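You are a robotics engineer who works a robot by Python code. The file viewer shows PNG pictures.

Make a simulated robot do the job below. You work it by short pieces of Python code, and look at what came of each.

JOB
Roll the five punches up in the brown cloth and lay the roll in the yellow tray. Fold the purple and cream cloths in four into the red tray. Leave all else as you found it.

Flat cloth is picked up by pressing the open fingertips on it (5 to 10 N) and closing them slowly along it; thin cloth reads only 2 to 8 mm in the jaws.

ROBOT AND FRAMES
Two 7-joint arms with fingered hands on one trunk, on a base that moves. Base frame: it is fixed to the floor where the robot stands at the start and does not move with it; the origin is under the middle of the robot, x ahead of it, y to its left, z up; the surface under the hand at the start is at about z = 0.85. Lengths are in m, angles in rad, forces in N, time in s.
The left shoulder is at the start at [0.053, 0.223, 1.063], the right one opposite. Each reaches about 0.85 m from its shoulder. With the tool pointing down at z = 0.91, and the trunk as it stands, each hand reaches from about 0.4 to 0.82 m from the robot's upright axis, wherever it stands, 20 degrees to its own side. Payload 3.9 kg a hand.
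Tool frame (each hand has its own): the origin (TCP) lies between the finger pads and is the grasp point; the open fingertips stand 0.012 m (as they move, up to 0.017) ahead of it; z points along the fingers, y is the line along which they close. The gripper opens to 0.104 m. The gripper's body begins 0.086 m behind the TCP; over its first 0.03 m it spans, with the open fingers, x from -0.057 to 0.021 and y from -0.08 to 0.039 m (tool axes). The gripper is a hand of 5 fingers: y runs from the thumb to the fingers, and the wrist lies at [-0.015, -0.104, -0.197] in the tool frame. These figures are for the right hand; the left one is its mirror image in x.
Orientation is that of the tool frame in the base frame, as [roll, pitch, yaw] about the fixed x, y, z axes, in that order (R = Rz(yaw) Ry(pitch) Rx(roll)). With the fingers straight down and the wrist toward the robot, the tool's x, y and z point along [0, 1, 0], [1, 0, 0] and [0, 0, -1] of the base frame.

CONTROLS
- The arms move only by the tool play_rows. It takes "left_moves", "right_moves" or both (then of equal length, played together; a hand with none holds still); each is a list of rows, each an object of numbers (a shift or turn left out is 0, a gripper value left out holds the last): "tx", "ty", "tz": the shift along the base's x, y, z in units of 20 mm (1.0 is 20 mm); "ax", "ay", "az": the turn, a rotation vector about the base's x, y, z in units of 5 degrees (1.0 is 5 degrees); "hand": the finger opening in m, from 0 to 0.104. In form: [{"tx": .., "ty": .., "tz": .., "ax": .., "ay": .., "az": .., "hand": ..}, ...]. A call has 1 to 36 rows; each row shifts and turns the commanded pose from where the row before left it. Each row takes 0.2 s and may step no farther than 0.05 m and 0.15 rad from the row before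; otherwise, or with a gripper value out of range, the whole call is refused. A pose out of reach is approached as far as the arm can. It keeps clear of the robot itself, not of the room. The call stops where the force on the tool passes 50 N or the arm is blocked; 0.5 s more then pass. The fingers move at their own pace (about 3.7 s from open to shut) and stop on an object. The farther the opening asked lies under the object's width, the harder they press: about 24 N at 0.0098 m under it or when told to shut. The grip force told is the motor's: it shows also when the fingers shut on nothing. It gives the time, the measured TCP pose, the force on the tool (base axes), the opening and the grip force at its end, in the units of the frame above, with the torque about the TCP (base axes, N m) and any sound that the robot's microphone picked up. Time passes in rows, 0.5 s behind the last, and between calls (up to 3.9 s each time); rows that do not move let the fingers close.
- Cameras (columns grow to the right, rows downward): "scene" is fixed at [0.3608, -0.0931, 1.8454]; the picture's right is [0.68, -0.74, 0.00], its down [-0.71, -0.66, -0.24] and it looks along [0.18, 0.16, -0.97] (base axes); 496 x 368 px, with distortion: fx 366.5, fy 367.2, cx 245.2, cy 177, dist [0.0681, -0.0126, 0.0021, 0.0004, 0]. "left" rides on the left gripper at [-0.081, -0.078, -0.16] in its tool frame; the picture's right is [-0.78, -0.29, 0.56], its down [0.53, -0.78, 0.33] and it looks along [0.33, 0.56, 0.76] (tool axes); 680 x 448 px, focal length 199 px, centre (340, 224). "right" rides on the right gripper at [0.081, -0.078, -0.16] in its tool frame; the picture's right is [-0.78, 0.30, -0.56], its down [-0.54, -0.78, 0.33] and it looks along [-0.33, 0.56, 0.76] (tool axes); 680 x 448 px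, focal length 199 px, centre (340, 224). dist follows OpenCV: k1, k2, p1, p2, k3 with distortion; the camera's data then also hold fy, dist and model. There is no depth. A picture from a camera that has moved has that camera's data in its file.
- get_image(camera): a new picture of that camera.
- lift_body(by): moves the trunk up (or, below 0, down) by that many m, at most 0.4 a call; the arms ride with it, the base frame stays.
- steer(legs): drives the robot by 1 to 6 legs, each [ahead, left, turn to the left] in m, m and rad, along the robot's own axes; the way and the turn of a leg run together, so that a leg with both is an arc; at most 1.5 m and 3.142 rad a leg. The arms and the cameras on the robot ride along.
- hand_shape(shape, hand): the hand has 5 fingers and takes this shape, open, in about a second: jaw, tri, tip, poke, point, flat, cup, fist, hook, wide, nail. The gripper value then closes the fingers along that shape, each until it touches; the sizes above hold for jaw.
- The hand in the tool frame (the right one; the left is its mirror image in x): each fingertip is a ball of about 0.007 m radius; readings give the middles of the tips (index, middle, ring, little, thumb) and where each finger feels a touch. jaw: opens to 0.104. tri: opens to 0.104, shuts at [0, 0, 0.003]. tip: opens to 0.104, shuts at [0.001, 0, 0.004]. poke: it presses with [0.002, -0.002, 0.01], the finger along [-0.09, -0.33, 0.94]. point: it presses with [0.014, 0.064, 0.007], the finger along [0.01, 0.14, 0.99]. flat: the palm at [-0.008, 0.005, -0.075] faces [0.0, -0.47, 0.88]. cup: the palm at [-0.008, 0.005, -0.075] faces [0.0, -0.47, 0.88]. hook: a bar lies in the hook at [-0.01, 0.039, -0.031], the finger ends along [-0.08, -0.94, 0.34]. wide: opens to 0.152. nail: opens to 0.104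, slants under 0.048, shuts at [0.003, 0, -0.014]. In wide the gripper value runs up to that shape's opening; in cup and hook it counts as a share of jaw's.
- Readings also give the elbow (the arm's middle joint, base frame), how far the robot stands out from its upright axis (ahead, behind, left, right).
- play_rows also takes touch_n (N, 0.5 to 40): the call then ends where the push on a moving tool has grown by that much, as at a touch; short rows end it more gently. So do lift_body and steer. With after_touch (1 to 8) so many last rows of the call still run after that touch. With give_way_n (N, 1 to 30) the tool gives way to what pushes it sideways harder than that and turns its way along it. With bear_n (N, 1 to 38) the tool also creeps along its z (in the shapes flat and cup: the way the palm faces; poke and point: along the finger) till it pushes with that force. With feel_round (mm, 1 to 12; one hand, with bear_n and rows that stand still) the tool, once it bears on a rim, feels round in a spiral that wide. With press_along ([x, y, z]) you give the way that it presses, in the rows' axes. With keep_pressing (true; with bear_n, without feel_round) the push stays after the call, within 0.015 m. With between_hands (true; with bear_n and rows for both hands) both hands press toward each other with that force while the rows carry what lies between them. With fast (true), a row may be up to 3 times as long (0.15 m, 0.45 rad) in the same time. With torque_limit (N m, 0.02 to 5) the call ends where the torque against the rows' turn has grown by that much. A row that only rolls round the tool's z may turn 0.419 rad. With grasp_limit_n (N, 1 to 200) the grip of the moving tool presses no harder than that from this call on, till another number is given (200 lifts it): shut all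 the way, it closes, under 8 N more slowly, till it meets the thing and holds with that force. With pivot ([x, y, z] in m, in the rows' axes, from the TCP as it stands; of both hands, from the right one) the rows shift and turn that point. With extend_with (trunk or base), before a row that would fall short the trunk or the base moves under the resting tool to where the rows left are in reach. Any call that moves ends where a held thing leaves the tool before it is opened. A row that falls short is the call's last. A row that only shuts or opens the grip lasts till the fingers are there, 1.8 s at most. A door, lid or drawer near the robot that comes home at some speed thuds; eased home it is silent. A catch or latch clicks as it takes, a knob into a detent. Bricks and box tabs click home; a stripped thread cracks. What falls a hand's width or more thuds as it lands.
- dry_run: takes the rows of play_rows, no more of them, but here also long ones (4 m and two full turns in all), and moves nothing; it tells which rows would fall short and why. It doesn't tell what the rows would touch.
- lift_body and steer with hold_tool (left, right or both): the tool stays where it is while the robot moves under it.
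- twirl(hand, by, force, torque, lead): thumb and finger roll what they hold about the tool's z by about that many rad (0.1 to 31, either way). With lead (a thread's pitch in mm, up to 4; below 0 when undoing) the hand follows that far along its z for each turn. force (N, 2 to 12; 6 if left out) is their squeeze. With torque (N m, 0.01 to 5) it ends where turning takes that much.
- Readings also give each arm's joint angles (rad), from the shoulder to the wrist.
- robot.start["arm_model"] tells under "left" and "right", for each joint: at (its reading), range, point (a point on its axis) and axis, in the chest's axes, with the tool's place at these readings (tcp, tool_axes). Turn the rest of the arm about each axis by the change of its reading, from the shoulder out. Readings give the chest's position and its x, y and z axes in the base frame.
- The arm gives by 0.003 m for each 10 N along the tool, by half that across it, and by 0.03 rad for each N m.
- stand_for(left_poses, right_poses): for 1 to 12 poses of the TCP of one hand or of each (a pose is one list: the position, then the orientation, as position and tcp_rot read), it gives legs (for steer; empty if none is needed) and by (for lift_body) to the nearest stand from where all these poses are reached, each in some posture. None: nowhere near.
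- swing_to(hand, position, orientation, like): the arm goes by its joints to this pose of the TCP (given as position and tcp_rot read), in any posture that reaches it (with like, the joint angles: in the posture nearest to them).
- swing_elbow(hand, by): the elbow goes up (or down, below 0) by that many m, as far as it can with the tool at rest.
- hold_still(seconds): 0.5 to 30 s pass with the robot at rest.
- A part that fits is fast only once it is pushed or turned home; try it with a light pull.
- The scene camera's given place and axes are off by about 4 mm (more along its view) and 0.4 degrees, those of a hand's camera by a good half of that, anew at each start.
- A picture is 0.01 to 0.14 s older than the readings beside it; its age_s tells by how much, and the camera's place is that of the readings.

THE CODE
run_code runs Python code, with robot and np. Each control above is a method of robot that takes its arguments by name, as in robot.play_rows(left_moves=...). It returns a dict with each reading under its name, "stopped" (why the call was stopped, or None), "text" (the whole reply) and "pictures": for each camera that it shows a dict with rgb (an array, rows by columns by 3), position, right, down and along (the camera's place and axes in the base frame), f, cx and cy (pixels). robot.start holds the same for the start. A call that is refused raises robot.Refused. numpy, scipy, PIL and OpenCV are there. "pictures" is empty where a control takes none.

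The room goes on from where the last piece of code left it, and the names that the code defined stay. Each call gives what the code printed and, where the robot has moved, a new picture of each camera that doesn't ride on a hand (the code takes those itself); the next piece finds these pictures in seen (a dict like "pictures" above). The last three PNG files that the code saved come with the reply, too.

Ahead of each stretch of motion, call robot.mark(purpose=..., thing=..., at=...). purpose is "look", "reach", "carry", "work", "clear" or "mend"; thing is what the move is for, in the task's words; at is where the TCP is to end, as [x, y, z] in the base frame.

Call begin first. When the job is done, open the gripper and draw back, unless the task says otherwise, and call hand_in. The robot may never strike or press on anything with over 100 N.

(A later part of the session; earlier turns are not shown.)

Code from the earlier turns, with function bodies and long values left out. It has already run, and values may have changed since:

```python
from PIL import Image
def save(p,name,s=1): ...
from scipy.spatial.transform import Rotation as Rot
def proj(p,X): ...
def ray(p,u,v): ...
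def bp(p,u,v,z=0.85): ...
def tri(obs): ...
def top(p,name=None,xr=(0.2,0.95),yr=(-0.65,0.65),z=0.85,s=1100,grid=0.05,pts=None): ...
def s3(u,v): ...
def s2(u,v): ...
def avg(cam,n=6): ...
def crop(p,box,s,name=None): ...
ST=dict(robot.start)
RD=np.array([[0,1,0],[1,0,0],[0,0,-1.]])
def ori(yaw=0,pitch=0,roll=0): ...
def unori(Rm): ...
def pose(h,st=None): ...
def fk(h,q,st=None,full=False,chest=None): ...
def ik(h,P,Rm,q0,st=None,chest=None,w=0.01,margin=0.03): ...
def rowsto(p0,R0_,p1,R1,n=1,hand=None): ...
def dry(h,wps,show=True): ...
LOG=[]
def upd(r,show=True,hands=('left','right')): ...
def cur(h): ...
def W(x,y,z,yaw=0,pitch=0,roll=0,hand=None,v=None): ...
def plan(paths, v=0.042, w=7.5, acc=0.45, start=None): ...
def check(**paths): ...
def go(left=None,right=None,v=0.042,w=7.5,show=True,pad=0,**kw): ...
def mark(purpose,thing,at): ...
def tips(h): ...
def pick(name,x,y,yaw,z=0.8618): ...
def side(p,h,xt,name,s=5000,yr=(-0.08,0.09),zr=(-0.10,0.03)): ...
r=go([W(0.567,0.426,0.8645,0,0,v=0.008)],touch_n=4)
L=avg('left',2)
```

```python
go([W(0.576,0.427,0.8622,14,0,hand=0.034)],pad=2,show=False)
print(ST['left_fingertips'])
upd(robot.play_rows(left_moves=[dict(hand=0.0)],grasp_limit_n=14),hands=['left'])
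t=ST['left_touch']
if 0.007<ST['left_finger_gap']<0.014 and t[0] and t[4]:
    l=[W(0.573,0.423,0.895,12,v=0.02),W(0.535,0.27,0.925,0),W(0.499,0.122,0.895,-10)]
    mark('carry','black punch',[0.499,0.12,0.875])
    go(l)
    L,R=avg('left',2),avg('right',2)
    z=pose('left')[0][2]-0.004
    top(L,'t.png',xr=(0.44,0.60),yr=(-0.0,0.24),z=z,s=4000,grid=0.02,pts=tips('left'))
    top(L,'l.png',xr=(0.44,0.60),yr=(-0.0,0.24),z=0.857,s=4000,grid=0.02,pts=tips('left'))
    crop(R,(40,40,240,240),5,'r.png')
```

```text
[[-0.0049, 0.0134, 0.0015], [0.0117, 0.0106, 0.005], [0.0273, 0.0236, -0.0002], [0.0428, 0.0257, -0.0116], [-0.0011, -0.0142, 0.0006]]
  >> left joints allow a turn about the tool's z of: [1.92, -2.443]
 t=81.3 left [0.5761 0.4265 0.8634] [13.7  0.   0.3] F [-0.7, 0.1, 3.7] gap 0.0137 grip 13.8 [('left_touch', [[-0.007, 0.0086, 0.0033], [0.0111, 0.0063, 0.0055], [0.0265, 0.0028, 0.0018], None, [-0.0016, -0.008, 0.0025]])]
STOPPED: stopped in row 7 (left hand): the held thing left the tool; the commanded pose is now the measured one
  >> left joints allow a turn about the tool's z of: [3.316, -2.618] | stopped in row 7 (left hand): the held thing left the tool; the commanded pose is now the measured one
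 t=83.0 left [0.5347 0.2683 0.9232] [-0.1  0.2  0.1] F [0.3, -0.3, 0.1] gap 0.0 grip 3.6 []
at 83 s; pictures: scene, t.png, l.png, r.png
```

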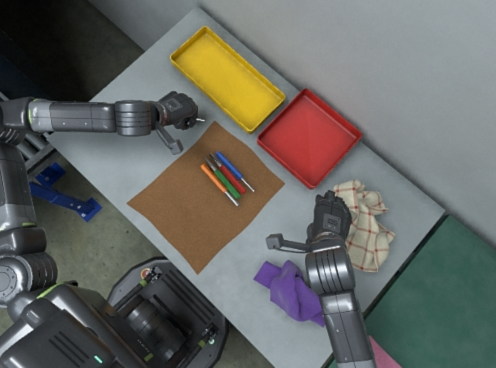

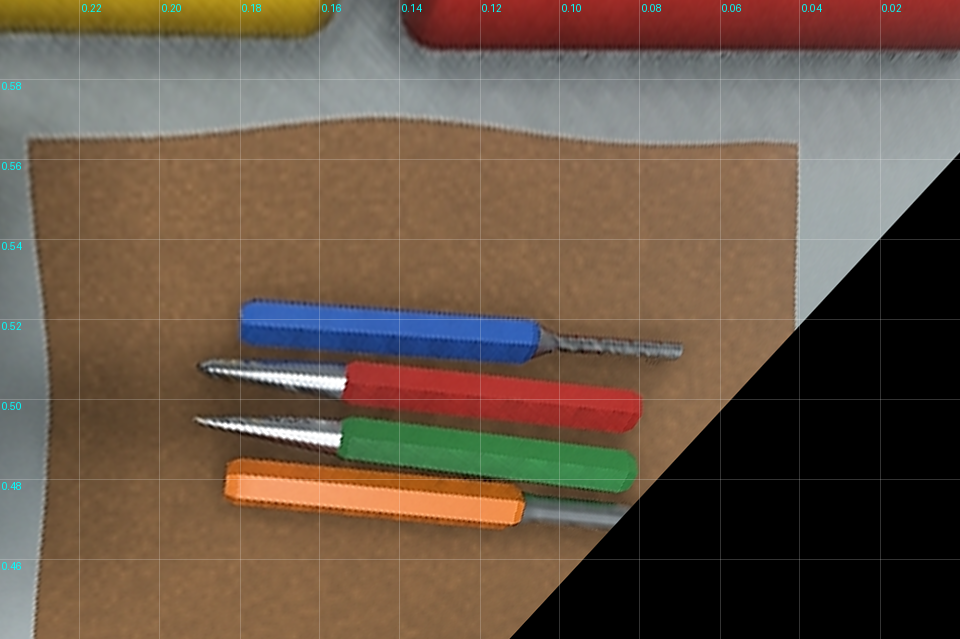

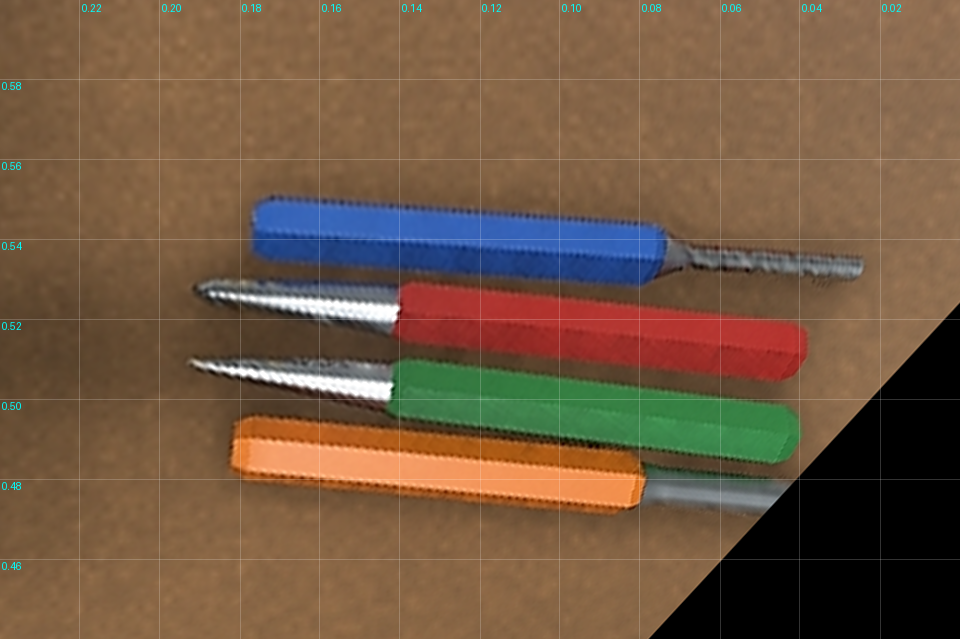

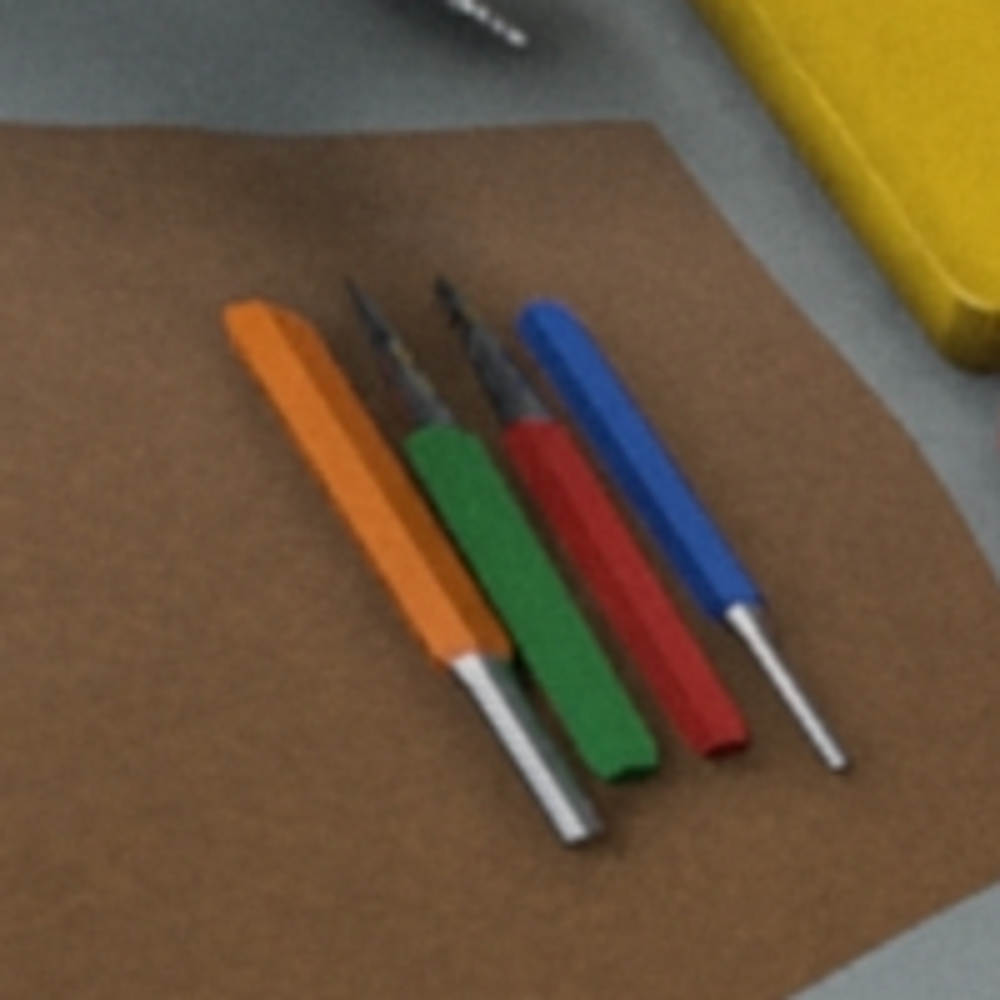

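```python
S=avg('scene',3)
top(L,'t.png',xr=(0.42,0.70),yr=(0.2,0.52),z=0.856,s=3000,grid=0.02,pts=tips('left'))
top(S,'s.png',xr=(0.42,0.70),yr=(0.2,0.52),z=0.856,s=3000,grid=0.02)
top(R,'r.png',xr=(0.42,0.70),yr=(0.2,0.52),z=0.856,s=3000,grid=0.02)
print(ST['left_fingertips'])
```

```text
[[-0.0062, 0.0073, 0.0039], [0.0111, 0.0027, 0.004], [0.027, 0.0039, 0.0008], [0.0426, 0.0062, -0.0121], [-0.0002, -0.0065, 0.0033]]
at 83 s; pictures: t.png, s.png, r.png
```

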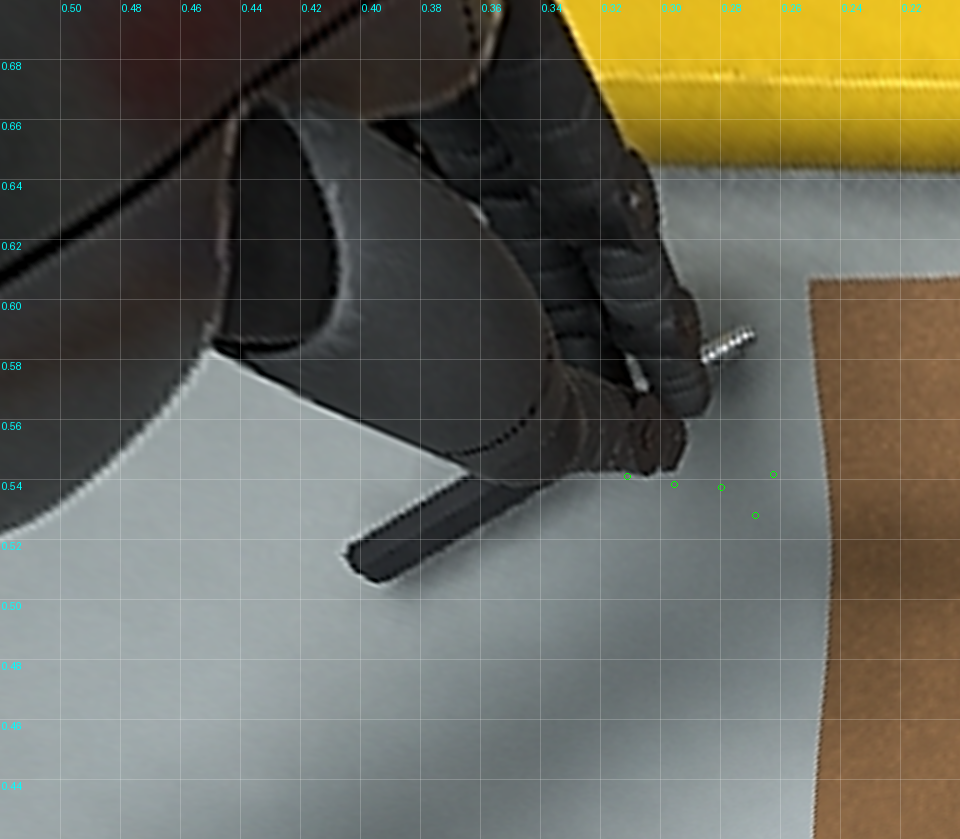

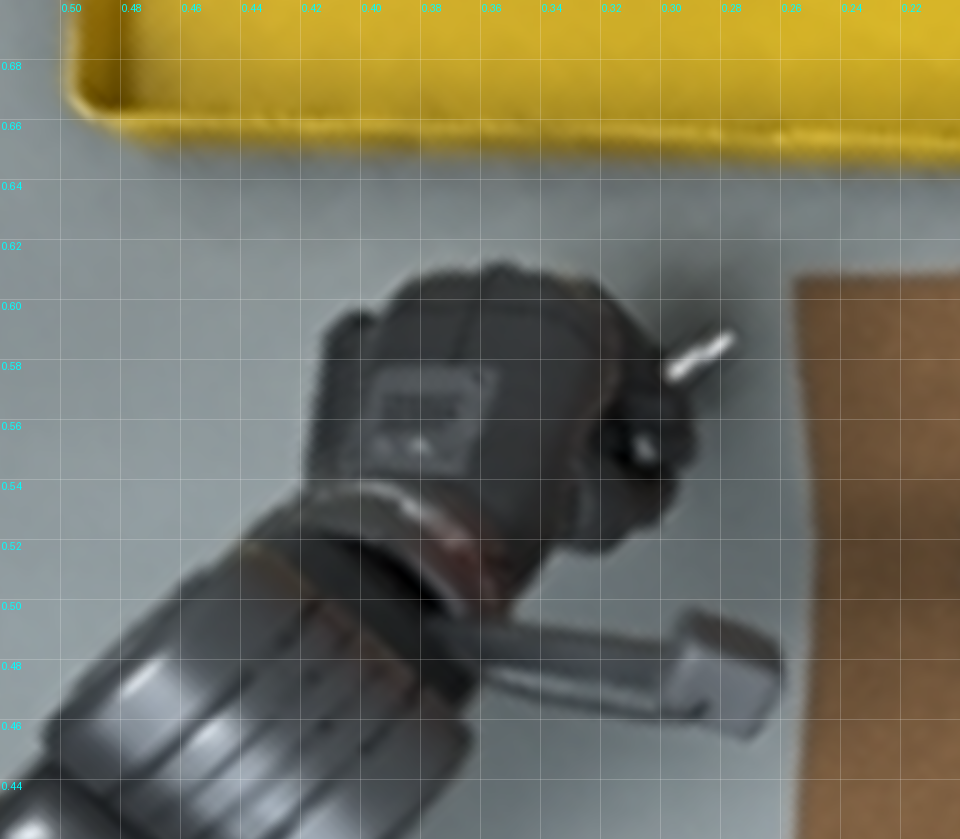

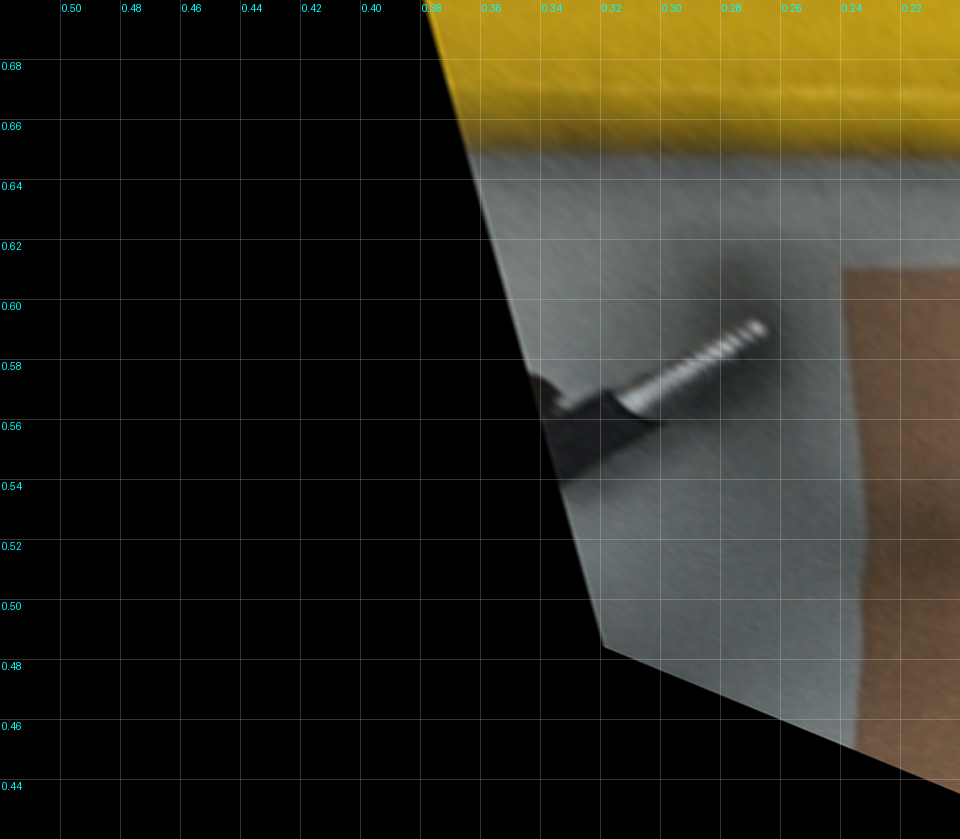

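```python
mark('mend','black punch',[0.539,0.353,0.862])
go([W(0.538,0.335,0.91,20,hand=0.034),W(0.539,0.353,0.878,26,v=0.015)])
print(ST['left_fingertips'])
L=avg('left',2); top(L,'t.png',xr=(0.46,0.66),yr=(0.24,0.46),z=0.856,s=3000,grid=0.02,pts=tips('left'))
```

```text
>> left joints allow a turn about the tool's z of: [3.491, -2.269]
 t=85.9 left [0.5386 0.3541 0.8778] [26.2  0.1 -0.2] F [0.0, -0.1, 0.0] gap 0.0344 grip 0.2 []
[[-0.0061, 0.0245, 0.0048], [0.0109, 0.0243, 0.004], [0.0279, 0.0245, 0.001], [0.0433, 0.0274, -0.013], [0.0004, -0.0249, 0.0039]]
at 86 s; pictures: scene, t.png
```

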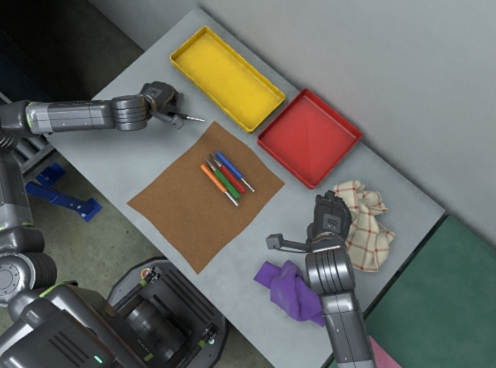

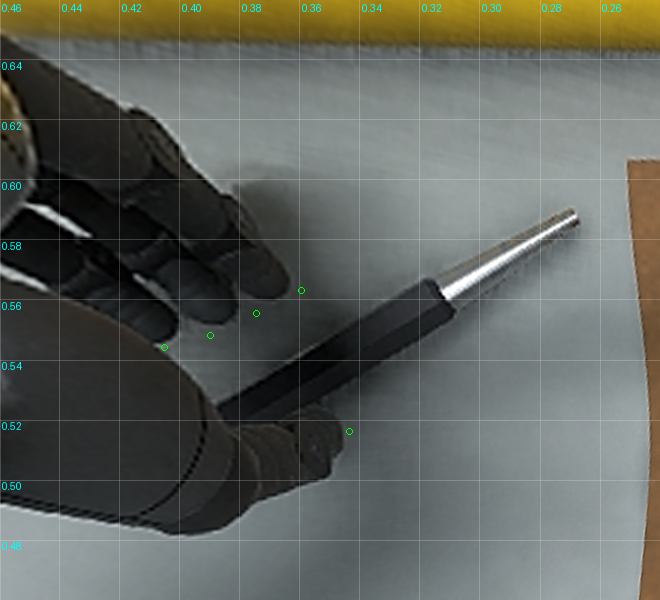

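```python
mark('mend','black punch',[0.539,0.352,0.862])
go([W(0.5392,0.352,0.8615,26,v=0.008,hand=0.03)],show=False)
upd(robot.play_rows(left_moves=[dict(hand=0.0)],grasp_limit_n=14),hands=['left'])
t=ST['left_touch']
if 0.007<ST['left_finger_gap']<0.014 and t[0] and t[4]:
    l=[W(0.538,0.349,0.89,25,v=0.015),W(0.515,0.23,0.91,7,v=0.03),W(0.494,0.120,0.893,-10,v=0.03)]
    mark('carry','black punch',[0.494,0.118,0.877])
    go(l)
    L,R=avg('left',2),avg('right',2)
    z=pose('left')[0][2]-0.004
    top(L,'t.png',xr=(0.44,0.60),yr=(-0.0,0.24),z=z,s=4000,grid=0.02,pts=tips('left'))
    top(L,'l.png',xr=(0.44,0.60),yr=(-0.0,0.24),z=0.857,s=4000,grid=0.02,pts=tips('left'))
```

```text
>> left joints allow a turn about the tool's z of: [3.665, -2.269]
 t=88.8 left [0.5396 0.3528 0.862 ] [25.7 -0.3  0. ] F [0.2, 0.8, 1.9] gap 0.0076 grip 14.1 [('left_touch', [[-0.0066, 0.0068, 0.0043], [0.0097, 0.0027, 0.004], [0.0276, 0.0003, 0.0023], None, [0.0007, -0.0109, 0.0034]])]
  >> left joints allow a turn about the tool's z of: [3.665, -2.094]
 t=91.7 left [0.4939 0.1186 0.893 ] [-9.9  0.1  0.1] F [0.1, 0.1, -1.5] gap 0.0073 grip 13.9 [('left_touch', [[-0.0065, 0.0053, 0.0046], [0.0106, 0.0026, 0.0039], [0.0264, 0.0, 0.002], None, [-0.0001, -0.0122, 0.004]])]
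at 92 s; pictures: scene, t.png, l.png
```

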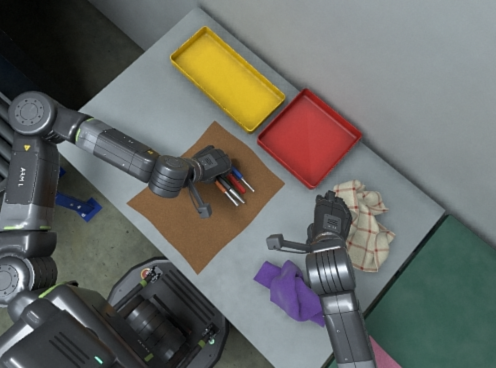

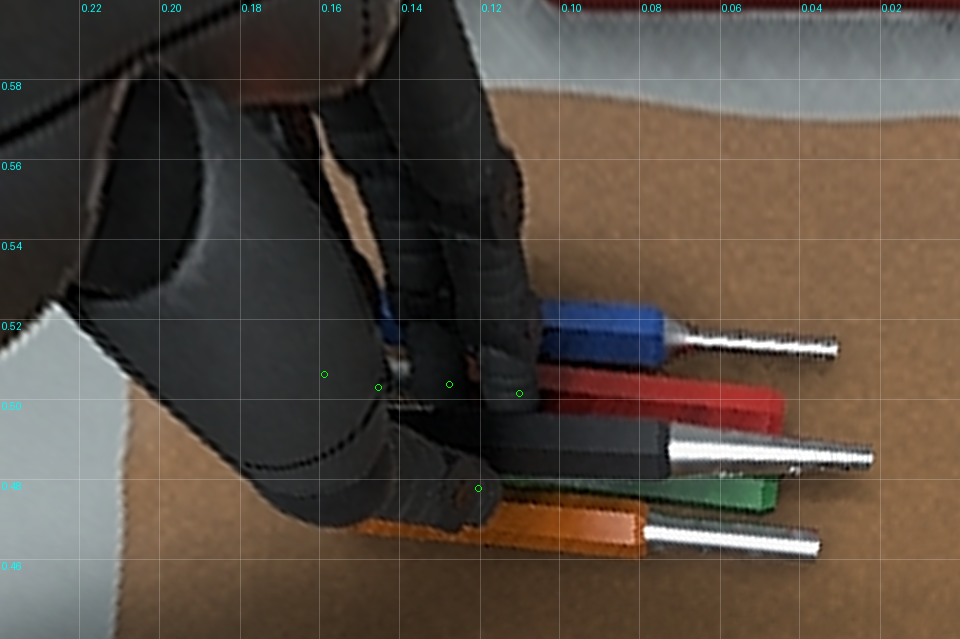

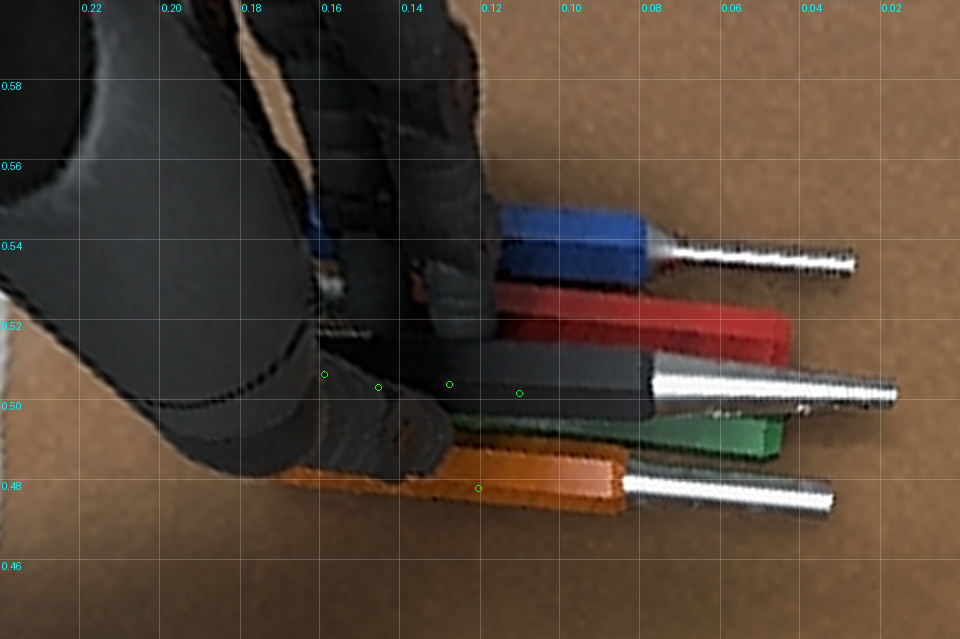

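```python
def WR(x,y,z,Rm,hand=None,v=None): return W(x,y,z,*Rot.from_matrix(Rm@RD.T).as_euler('ZYX',degrees=True),hand=hand,v=v)
def Ry(a): return Rot.from_euler('y',a,degrees=True).as_matrix()
def Rx(a): return Rot.from_euler('x',a,degrees=True).as_matrix()
def Rz(a): return Rot.from_euler('z',a,degrees=True).as_matrix()
mark('carry','black punch',[0.4955,0.119,0.876])
go([W(0.4955,0.119,0.882,-12.3,v=0.01),W(0.4955,0.119,0.873,-12.3,v=0.003)],touch_n=2.2)
mark('clear','black punch',[0.4955,0.119,0.90])
upd(robot.play_rows(left_moves=[dict(hand=0.02)]),hands=['left'])
l=[W(0.497,0.121,0.90,-13,v=0.015),W(0.55,0.19,0.92,-32,hand=0.036),W(0.581,0.218,0.90,-45)]
r_=[W(0.553,-0.13,0.99,27,hand=0.036),W(0.572,-0.05,0.945,38),W(0.581,0.003,0.90,45)]
if check(left=l,right=r_):
    mark('reach','brown cloth',[0.581,0.218,0.862])
    go(l,r_,pad=2)
L,R=avg('left',2),avg('right',2)
top(L,'t.png',xr=(0.42,0.68),yr=(-0.06,0.30),z=0.851,s=3000,grid=0.02,pts=np.r_[tips('left'),tips('right')])
top(R,'r.png',xr=(0.42,0.68),yr=(-0.06,0.30),z=0.851,s=3000,grid=0.02,pts=np.r_[tips('left'),tips('right')])
print(ST['left_joint angles'],ST['right_joint angles'])
```

```text
STOPPED: stopped in row 5 (left hand): the force on the tool changed by as much as was asked; the commanded pose now lies on the row's line, as far along as the tool got
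  >> left joints allow a turn about the tool's z of: [3.665, -2.094] | stopped in row 5 (left hand): the force on the tool changed by as much as was asked; the commanded pose now lies on the row's line, as far along as the tool got
 t=93.4 left [0.4956 0.1196 0.8773] [-12.    0.2   0.1] F [0.1, 0.3, -0.7] gap 0.0076 grip 13.5 [('left_touch', [[-0.0071, 0.0048, 0.0042], [0.0096, 0.0031, 0.0045], [0.0269, -0.0008, 0.002], None, [-0.0002, -0.0125, 0.0034]])]
  >> left joints allow a turn about the tool's z of: [3.665, -2.094]
 t=94.6 left [0.4955 0.1193 0.8777] [-12.1   0.2   0.1] F [0.2, 0.1, -0.2] gap 0.0181 grip 0.1 []
8 rows: every row is in reach
  >> left joints allow a turn about the tool's z of: [1.571, -3.316] | right joints allow a turn about the tool's z of: [2.443, 0.0]
 t=96.8 left [0.5811 0.2193 0.8993] [-45.1  -0.2  -0.4] F [0.0, -0.2, 0.2] gap 0.033 grip 0.1 []
 t=96.8 right [0.5809 0.0045 0.8997] [45.1  0.1  0. ] F [0.2, 0.1, 0.4] gap 0.0359 grip 0.0 []
[1.744, 0.927, -1.487, 1.587, 1.677, -1.026, -0.147] [1.747, 0.424, -1.492, 1.52, -1.768, 1.049, -2.784]
at 97 s; pictures: scene, t.png, r.png
```

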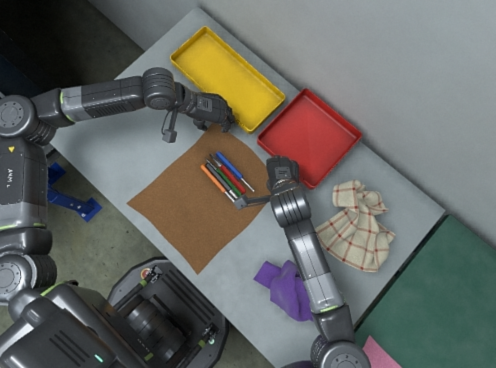

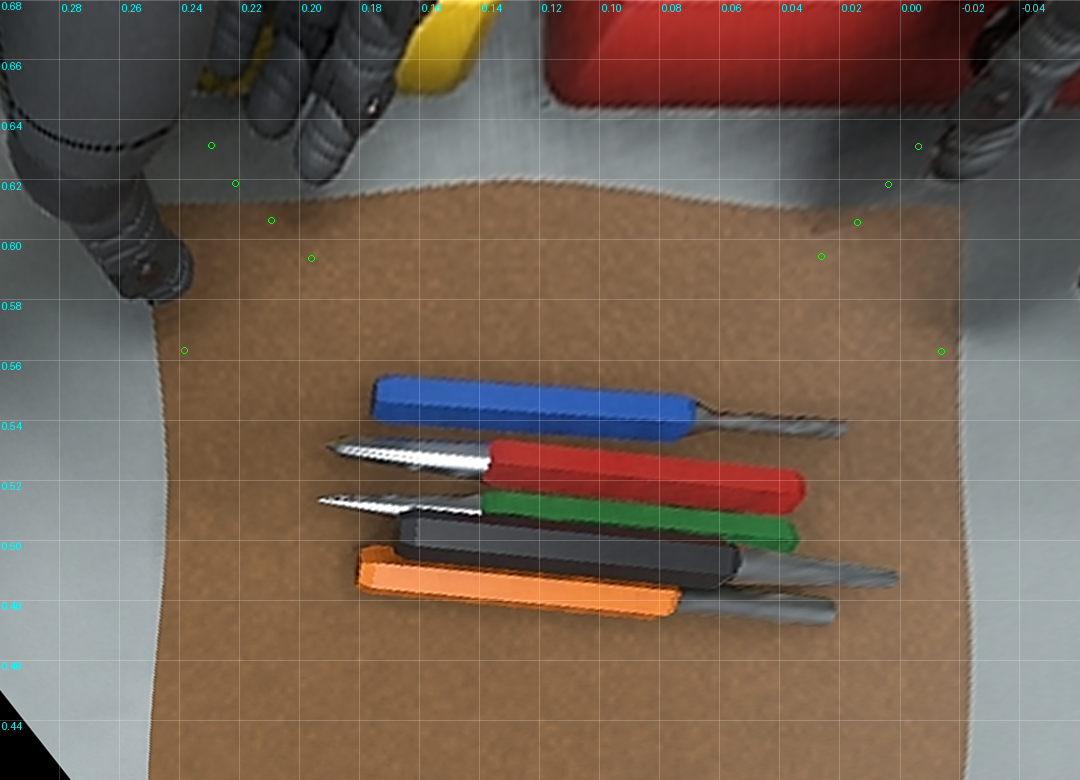

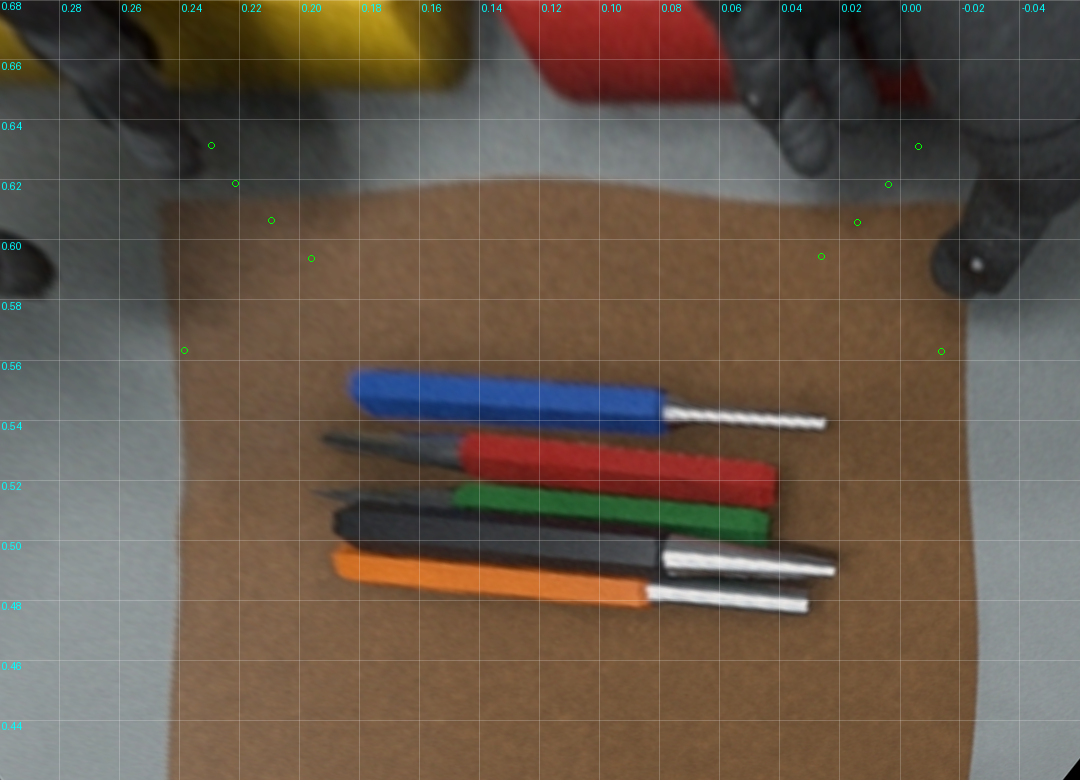

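```python
mark('reach','brown cloth',[0.578,0.215,0.862])
r=go([W(0.578,0.215,0.885,-45,v=0.01),W(0.578,0.215,0.8635,-45,v=0.005)],[W(0.577,0.006,0.885,45),W(0.577,0.006,0.8635,45)],touch_n=3)
print(ST.get('left_touch'),ST.get('right_touch'))
```

```text
>> left joints allow a turn about the tool's z of: [1.745, -3.491] | right joints allow a turn about the tool's z of: [2.618, 0.0]
 t=98.9 left [0.578  0.2146 0.8636] [-45.1  -0.2   0.1] F [0.1, -0.2, 0.1] gap 0.033 grip 0.0 []
 t=98.9 right [0.5767 0.0058 0.8638] [45.1  0.1  0. ] F [-0.1, 0.1, 0.3] gap 0.0359 grip 0.1 []
[[-0.0071, 0.0048, 0.0042], [0.0096, 0.0031, 0.0045], [0.0269, -0.0008, 0.002], None, [-0.0002, -0.0125, 0.0034]] None
at 99 s; pictures: scene
```

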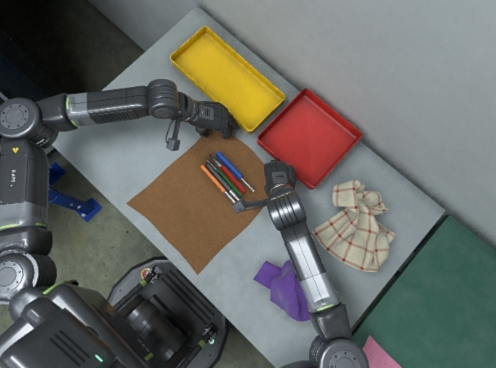

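```python
_upd=upd
def upd(r,show=True,hands=('left','right')):
    for h in ('left','right'): ST.pop(h+'_touch',None)
    r2=dict(r); r2['text']='\n'.join(l for l in r['text'].split('\n') if 'joints allow' not in l and not l.startswith('stopped in'))
    _upd(r2,show,hands); return r
def pinch(hands,start=0.036,f=6,step=0.004,pre=3,limit=200):
    vals=list(np.arange(start-step,0.0115,-step))+[0.0]
    rows=[dict() for i in range(pre)]+[dict(hand=float(round(v,4))) for v in vals]+[dict(hand=0.0) for i in range(3)]
    r=robot.play_rows(**{h+'_moves':[dict(x) for x in rows] for h in hands},bear_n=f,grasp_limit_n=limit)
    upd(r,hands=hands)
    for h in hands: print(h,ST[h+'_fingertips'])
    return r
def hands_pic(name='h.png',s=4):
    global L,R
    L,R=avg('left',2),avg('right',2)
    a=crop(L,(260,170,440,350),s); b=crop(R,(240,170,420,350),s)
    I=Image.new('RGB',(a.width*2,a.height)); I.paste(a,(0,0)); I.paste(b,(a.width,0)); I.save(name)
mark('reach','brown cloth',[0.578,0.215,0.861])
pinch(['left','right'])
hands_pic(); save(L,'l.png',2)
```

```text
STOPPED: stopped in row 5 (right hand): the held thing left the tool; the commanded pose is now the measured one
 t=100.8 left [0.5788 0.2138 0.8613] [-45.2  -0.2   0. ] F [-0.4, 0.4, 0.0] gap 0.0229 grip 8.1 []
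 t=100.8 right [0.578  0.0077 0.8623] [45.2 -0.3  0.1] F [-0.1, 0.1, 3.7] gap 0.0279 grip 0.0 []
left [[-0.0063, 0.0155, 0.0029], [0.0109, 0.0163, 0.0031], [0.0282, 0.0157, 0.0007], [0.0426, 0.018, -0.0122], [-0.0013, -0.0095, 0.0003]]
right [[0.0061, 0.0205, 0.0039], [-0.0116, 0.0212, 0.0038], [-0.0268, 0.0206, -0.0002], [-0.0435, 0.0236, -0.0121], [0.0001, -0.0195, 0.0028]]
at 101 s; pictures: scene, h.png, l.png
```

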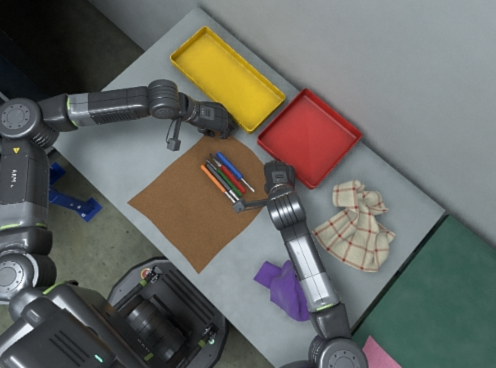

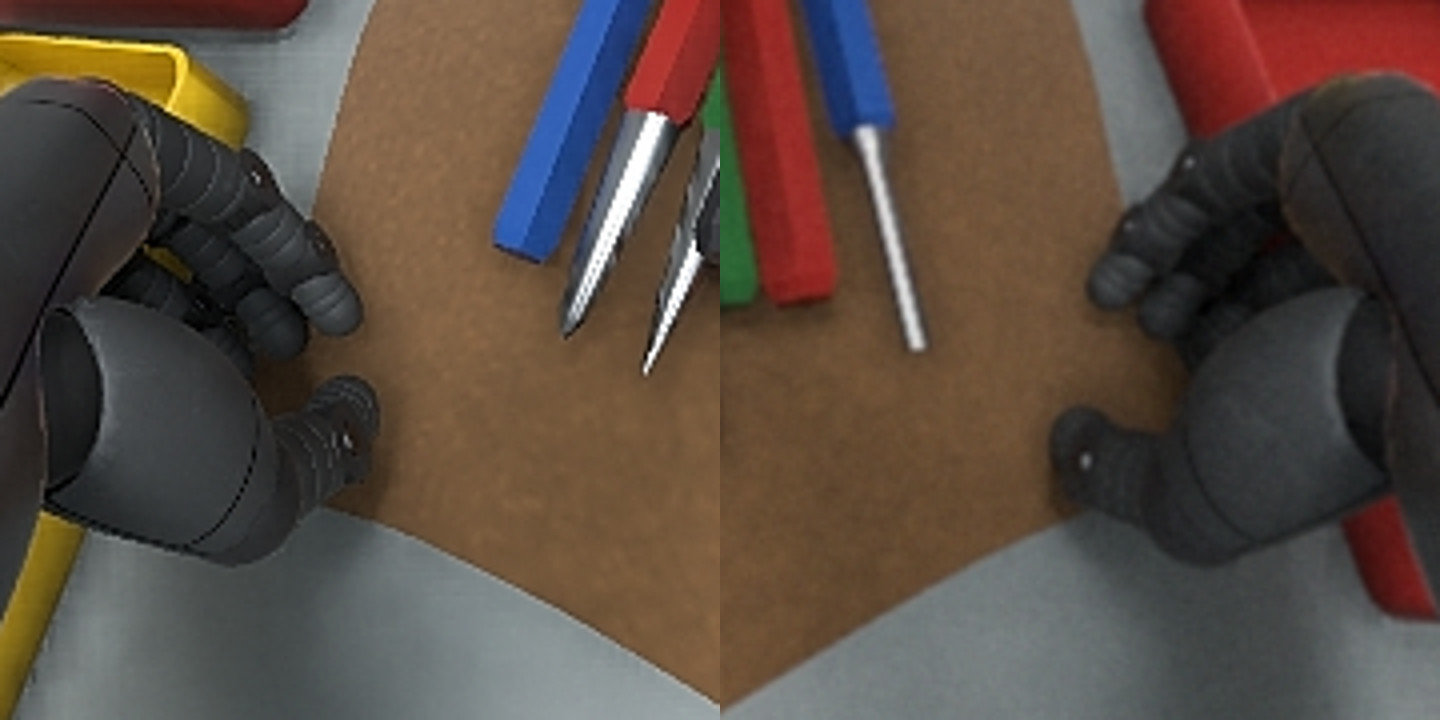

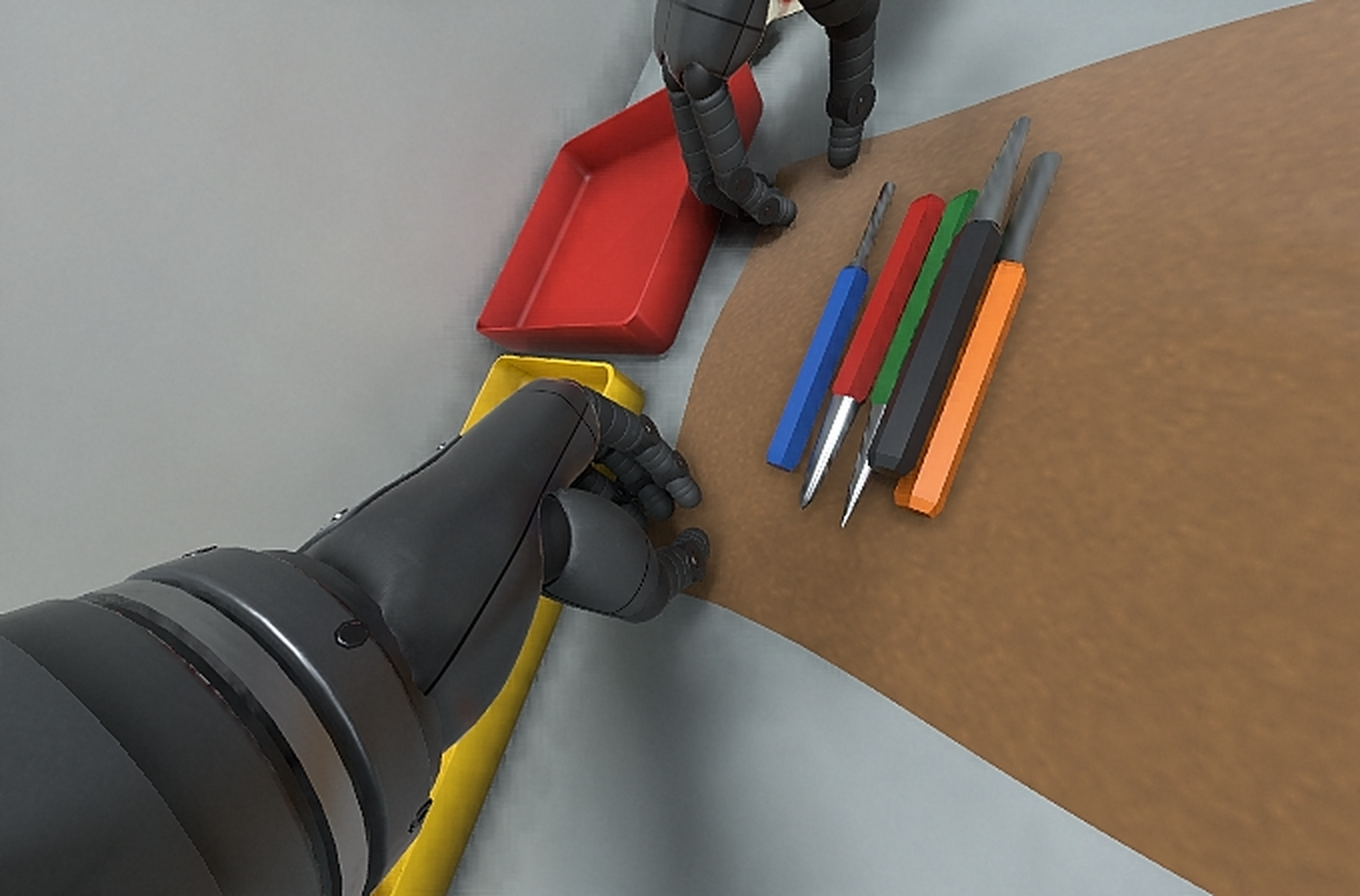

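```python
print(LOG[-1]['text'])
top(L,'t.png',xr=(0.42,0.68),yr=(-0.06,0.30),z=0.851,s=3000,grid=0.02,pts=np.r_[tips('left'),tips('right')])
top(R,'r.png',xr=(0.42,0.68),yr=(-0.06,0.30),z=0.851,s=3000,grid=0.02,pts=np.r_[tips('left'),tips('right')])
```

```text
clock: 100.8
left_position: [0.5788, 0.2138, 0.8613]
left_tcp_rot: [3.138, 0.0, 0.782]
left_wrist_force: [-0.4, 0.4, 0.0]
left_mean force: [-0.07, 0.03, 4.87]
left_torque: [-0.05, -0.04, 0.0]
left_finger_gap: 0.0229
left_gripper_force: 8.1
left_shape: jaw
left_fingertips: [[-0.0063, 0.0155, 0.0029], [0.0109, 0.0163, 0.0031], [0.0282, 0.0157, 0.0007], [0.0426, 0.018, -0.0122], [-0.0013, -0.0095, 0.0003]]
left_joint angles: [1.67, 0.927, -1.503, 1.613, 1.616, -0.953, -0.129]
left_elbow: [0.266, 0.473, 1.052]
right_position: [0.578, 0.0077, 0.8623]
right_tcp_rot: [3.136, -0.002, 2.36]
right_wrist_force: [-0.1, 0.1, 3.7]
right_mean force: [0.16, 0.58, 4.35]
right_torque: [-0.01, 0.02, 0.0]
right_finger_gap: 0.0279
right_gripper_force: 0.0
right_shape: jaw
right_fingertips: [[0.0061, 0.0205, 0.0039], [-0.0116, 0.0212, 0.0038], [-0.0268, 0.0206, -0.0002], [-0.0435, 0.0236, -0.0121], [0.0001, -0.0195, 0.0028]]
right_joint angles: [1.686, 0.428, -1.522, 1.539, -1.84, 0.988, -2.752]
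right_elbow: [0.36, -0.341, 1.052]
trunk travel left (down, up): [-0.185, 0.206]
robot x, y, heading: [0.002, 0.0007, -0.002]
stands out: [0.65, 0.42, 0.54, 0.4]
chest position: [0.0165, 0.0012, 1.0677]
chest axes: [[0.9881, -0.0002, -0.1539], [0.0, 1.0, -0.0011], [0.1539, 0.0011, 0.9881]]
at 101 s; pictures: t.png, r.png
```

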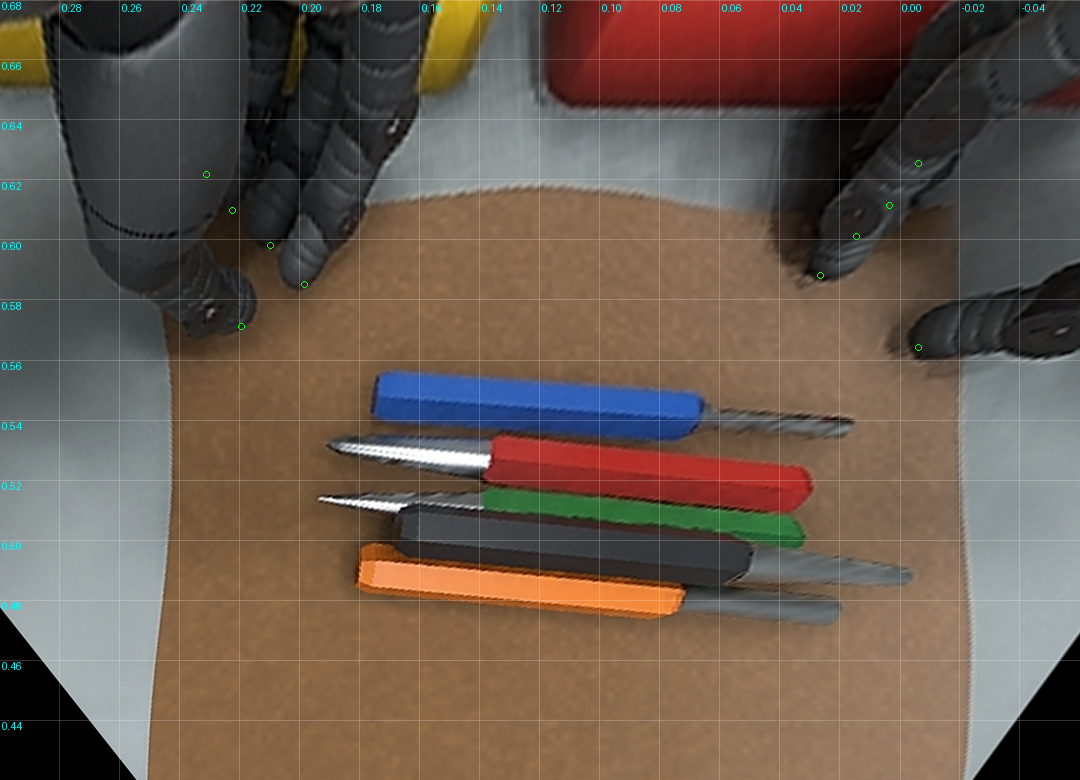

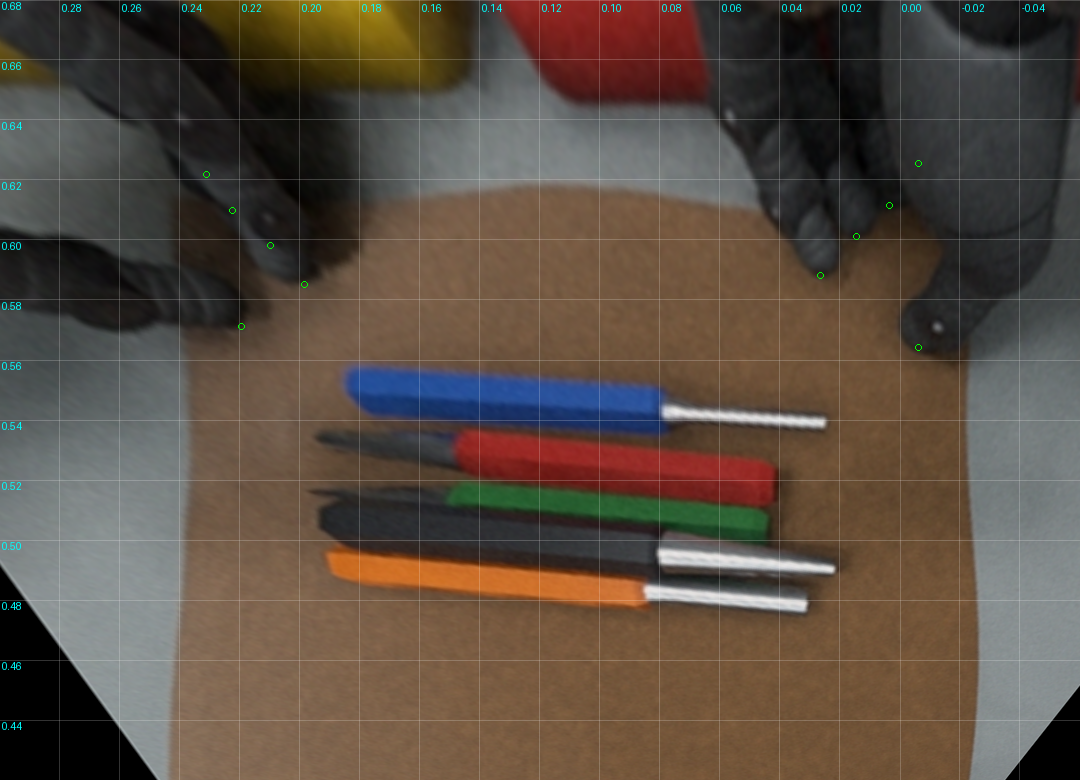

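```python
rows=[dict(),dict()]+[dict(hand=0.0) for i in range(6)]
r=upd(robot.play_rows(left_moves=rows,right_moves=rows,bear_n=7))
for h in ['left','right']: print(h,ST[h+'_fingertips'],r.get(h+'_mean force'))
hands_pic()
top(L,'t.png',xr=(0.42,0.68),yr=(-0.06,0.30),z=0.851,s=3000,grid=0.02,pts=np.r_[tips('left'),tips('right')])
top(R,'r.png',xr=(0.42,0.68),yr=(-0.06,0.30),z=0.851,s=3000,grid=0.02,pts=np.r_[tips('left'),tips('right')])
```

```text
t=104.1 left [0.5788 0.2143 0.8619] [-45.1  -0.4   0.2] F [-0.2, 1.7, 7.0] gap 0.0 grip 24.1 []
 t=104.1 right [0.5769 0.0082 0.8628] [45.2 -0.3 -0. ] F [-0.2, 0.9, 6.9] gap 0.0 grip 24.1 []
left [[-0.0074, 0.002, 0.0035], [0.0088, -0.0011, 0.0038], [0.0283, -0.0006, -0.0003], [0.0425, 0.0018, -0.0119], [0.0001, -0.003, 0.0047]] [-0.83, 1.16, 6.66]
right [[0.0058, 0.0019, 0.0046], [-0.0121, 0.0013, 0.0036], [-0.0283, 0.0001, 0.0015], [-0.0433, 0.0008, -0.0116], [-0.0003, -0.0088, 0.0026]] [-0.06, 0.76, 6.65]
at 104 s; pictures: scene, h.png, t.png, r.png
```

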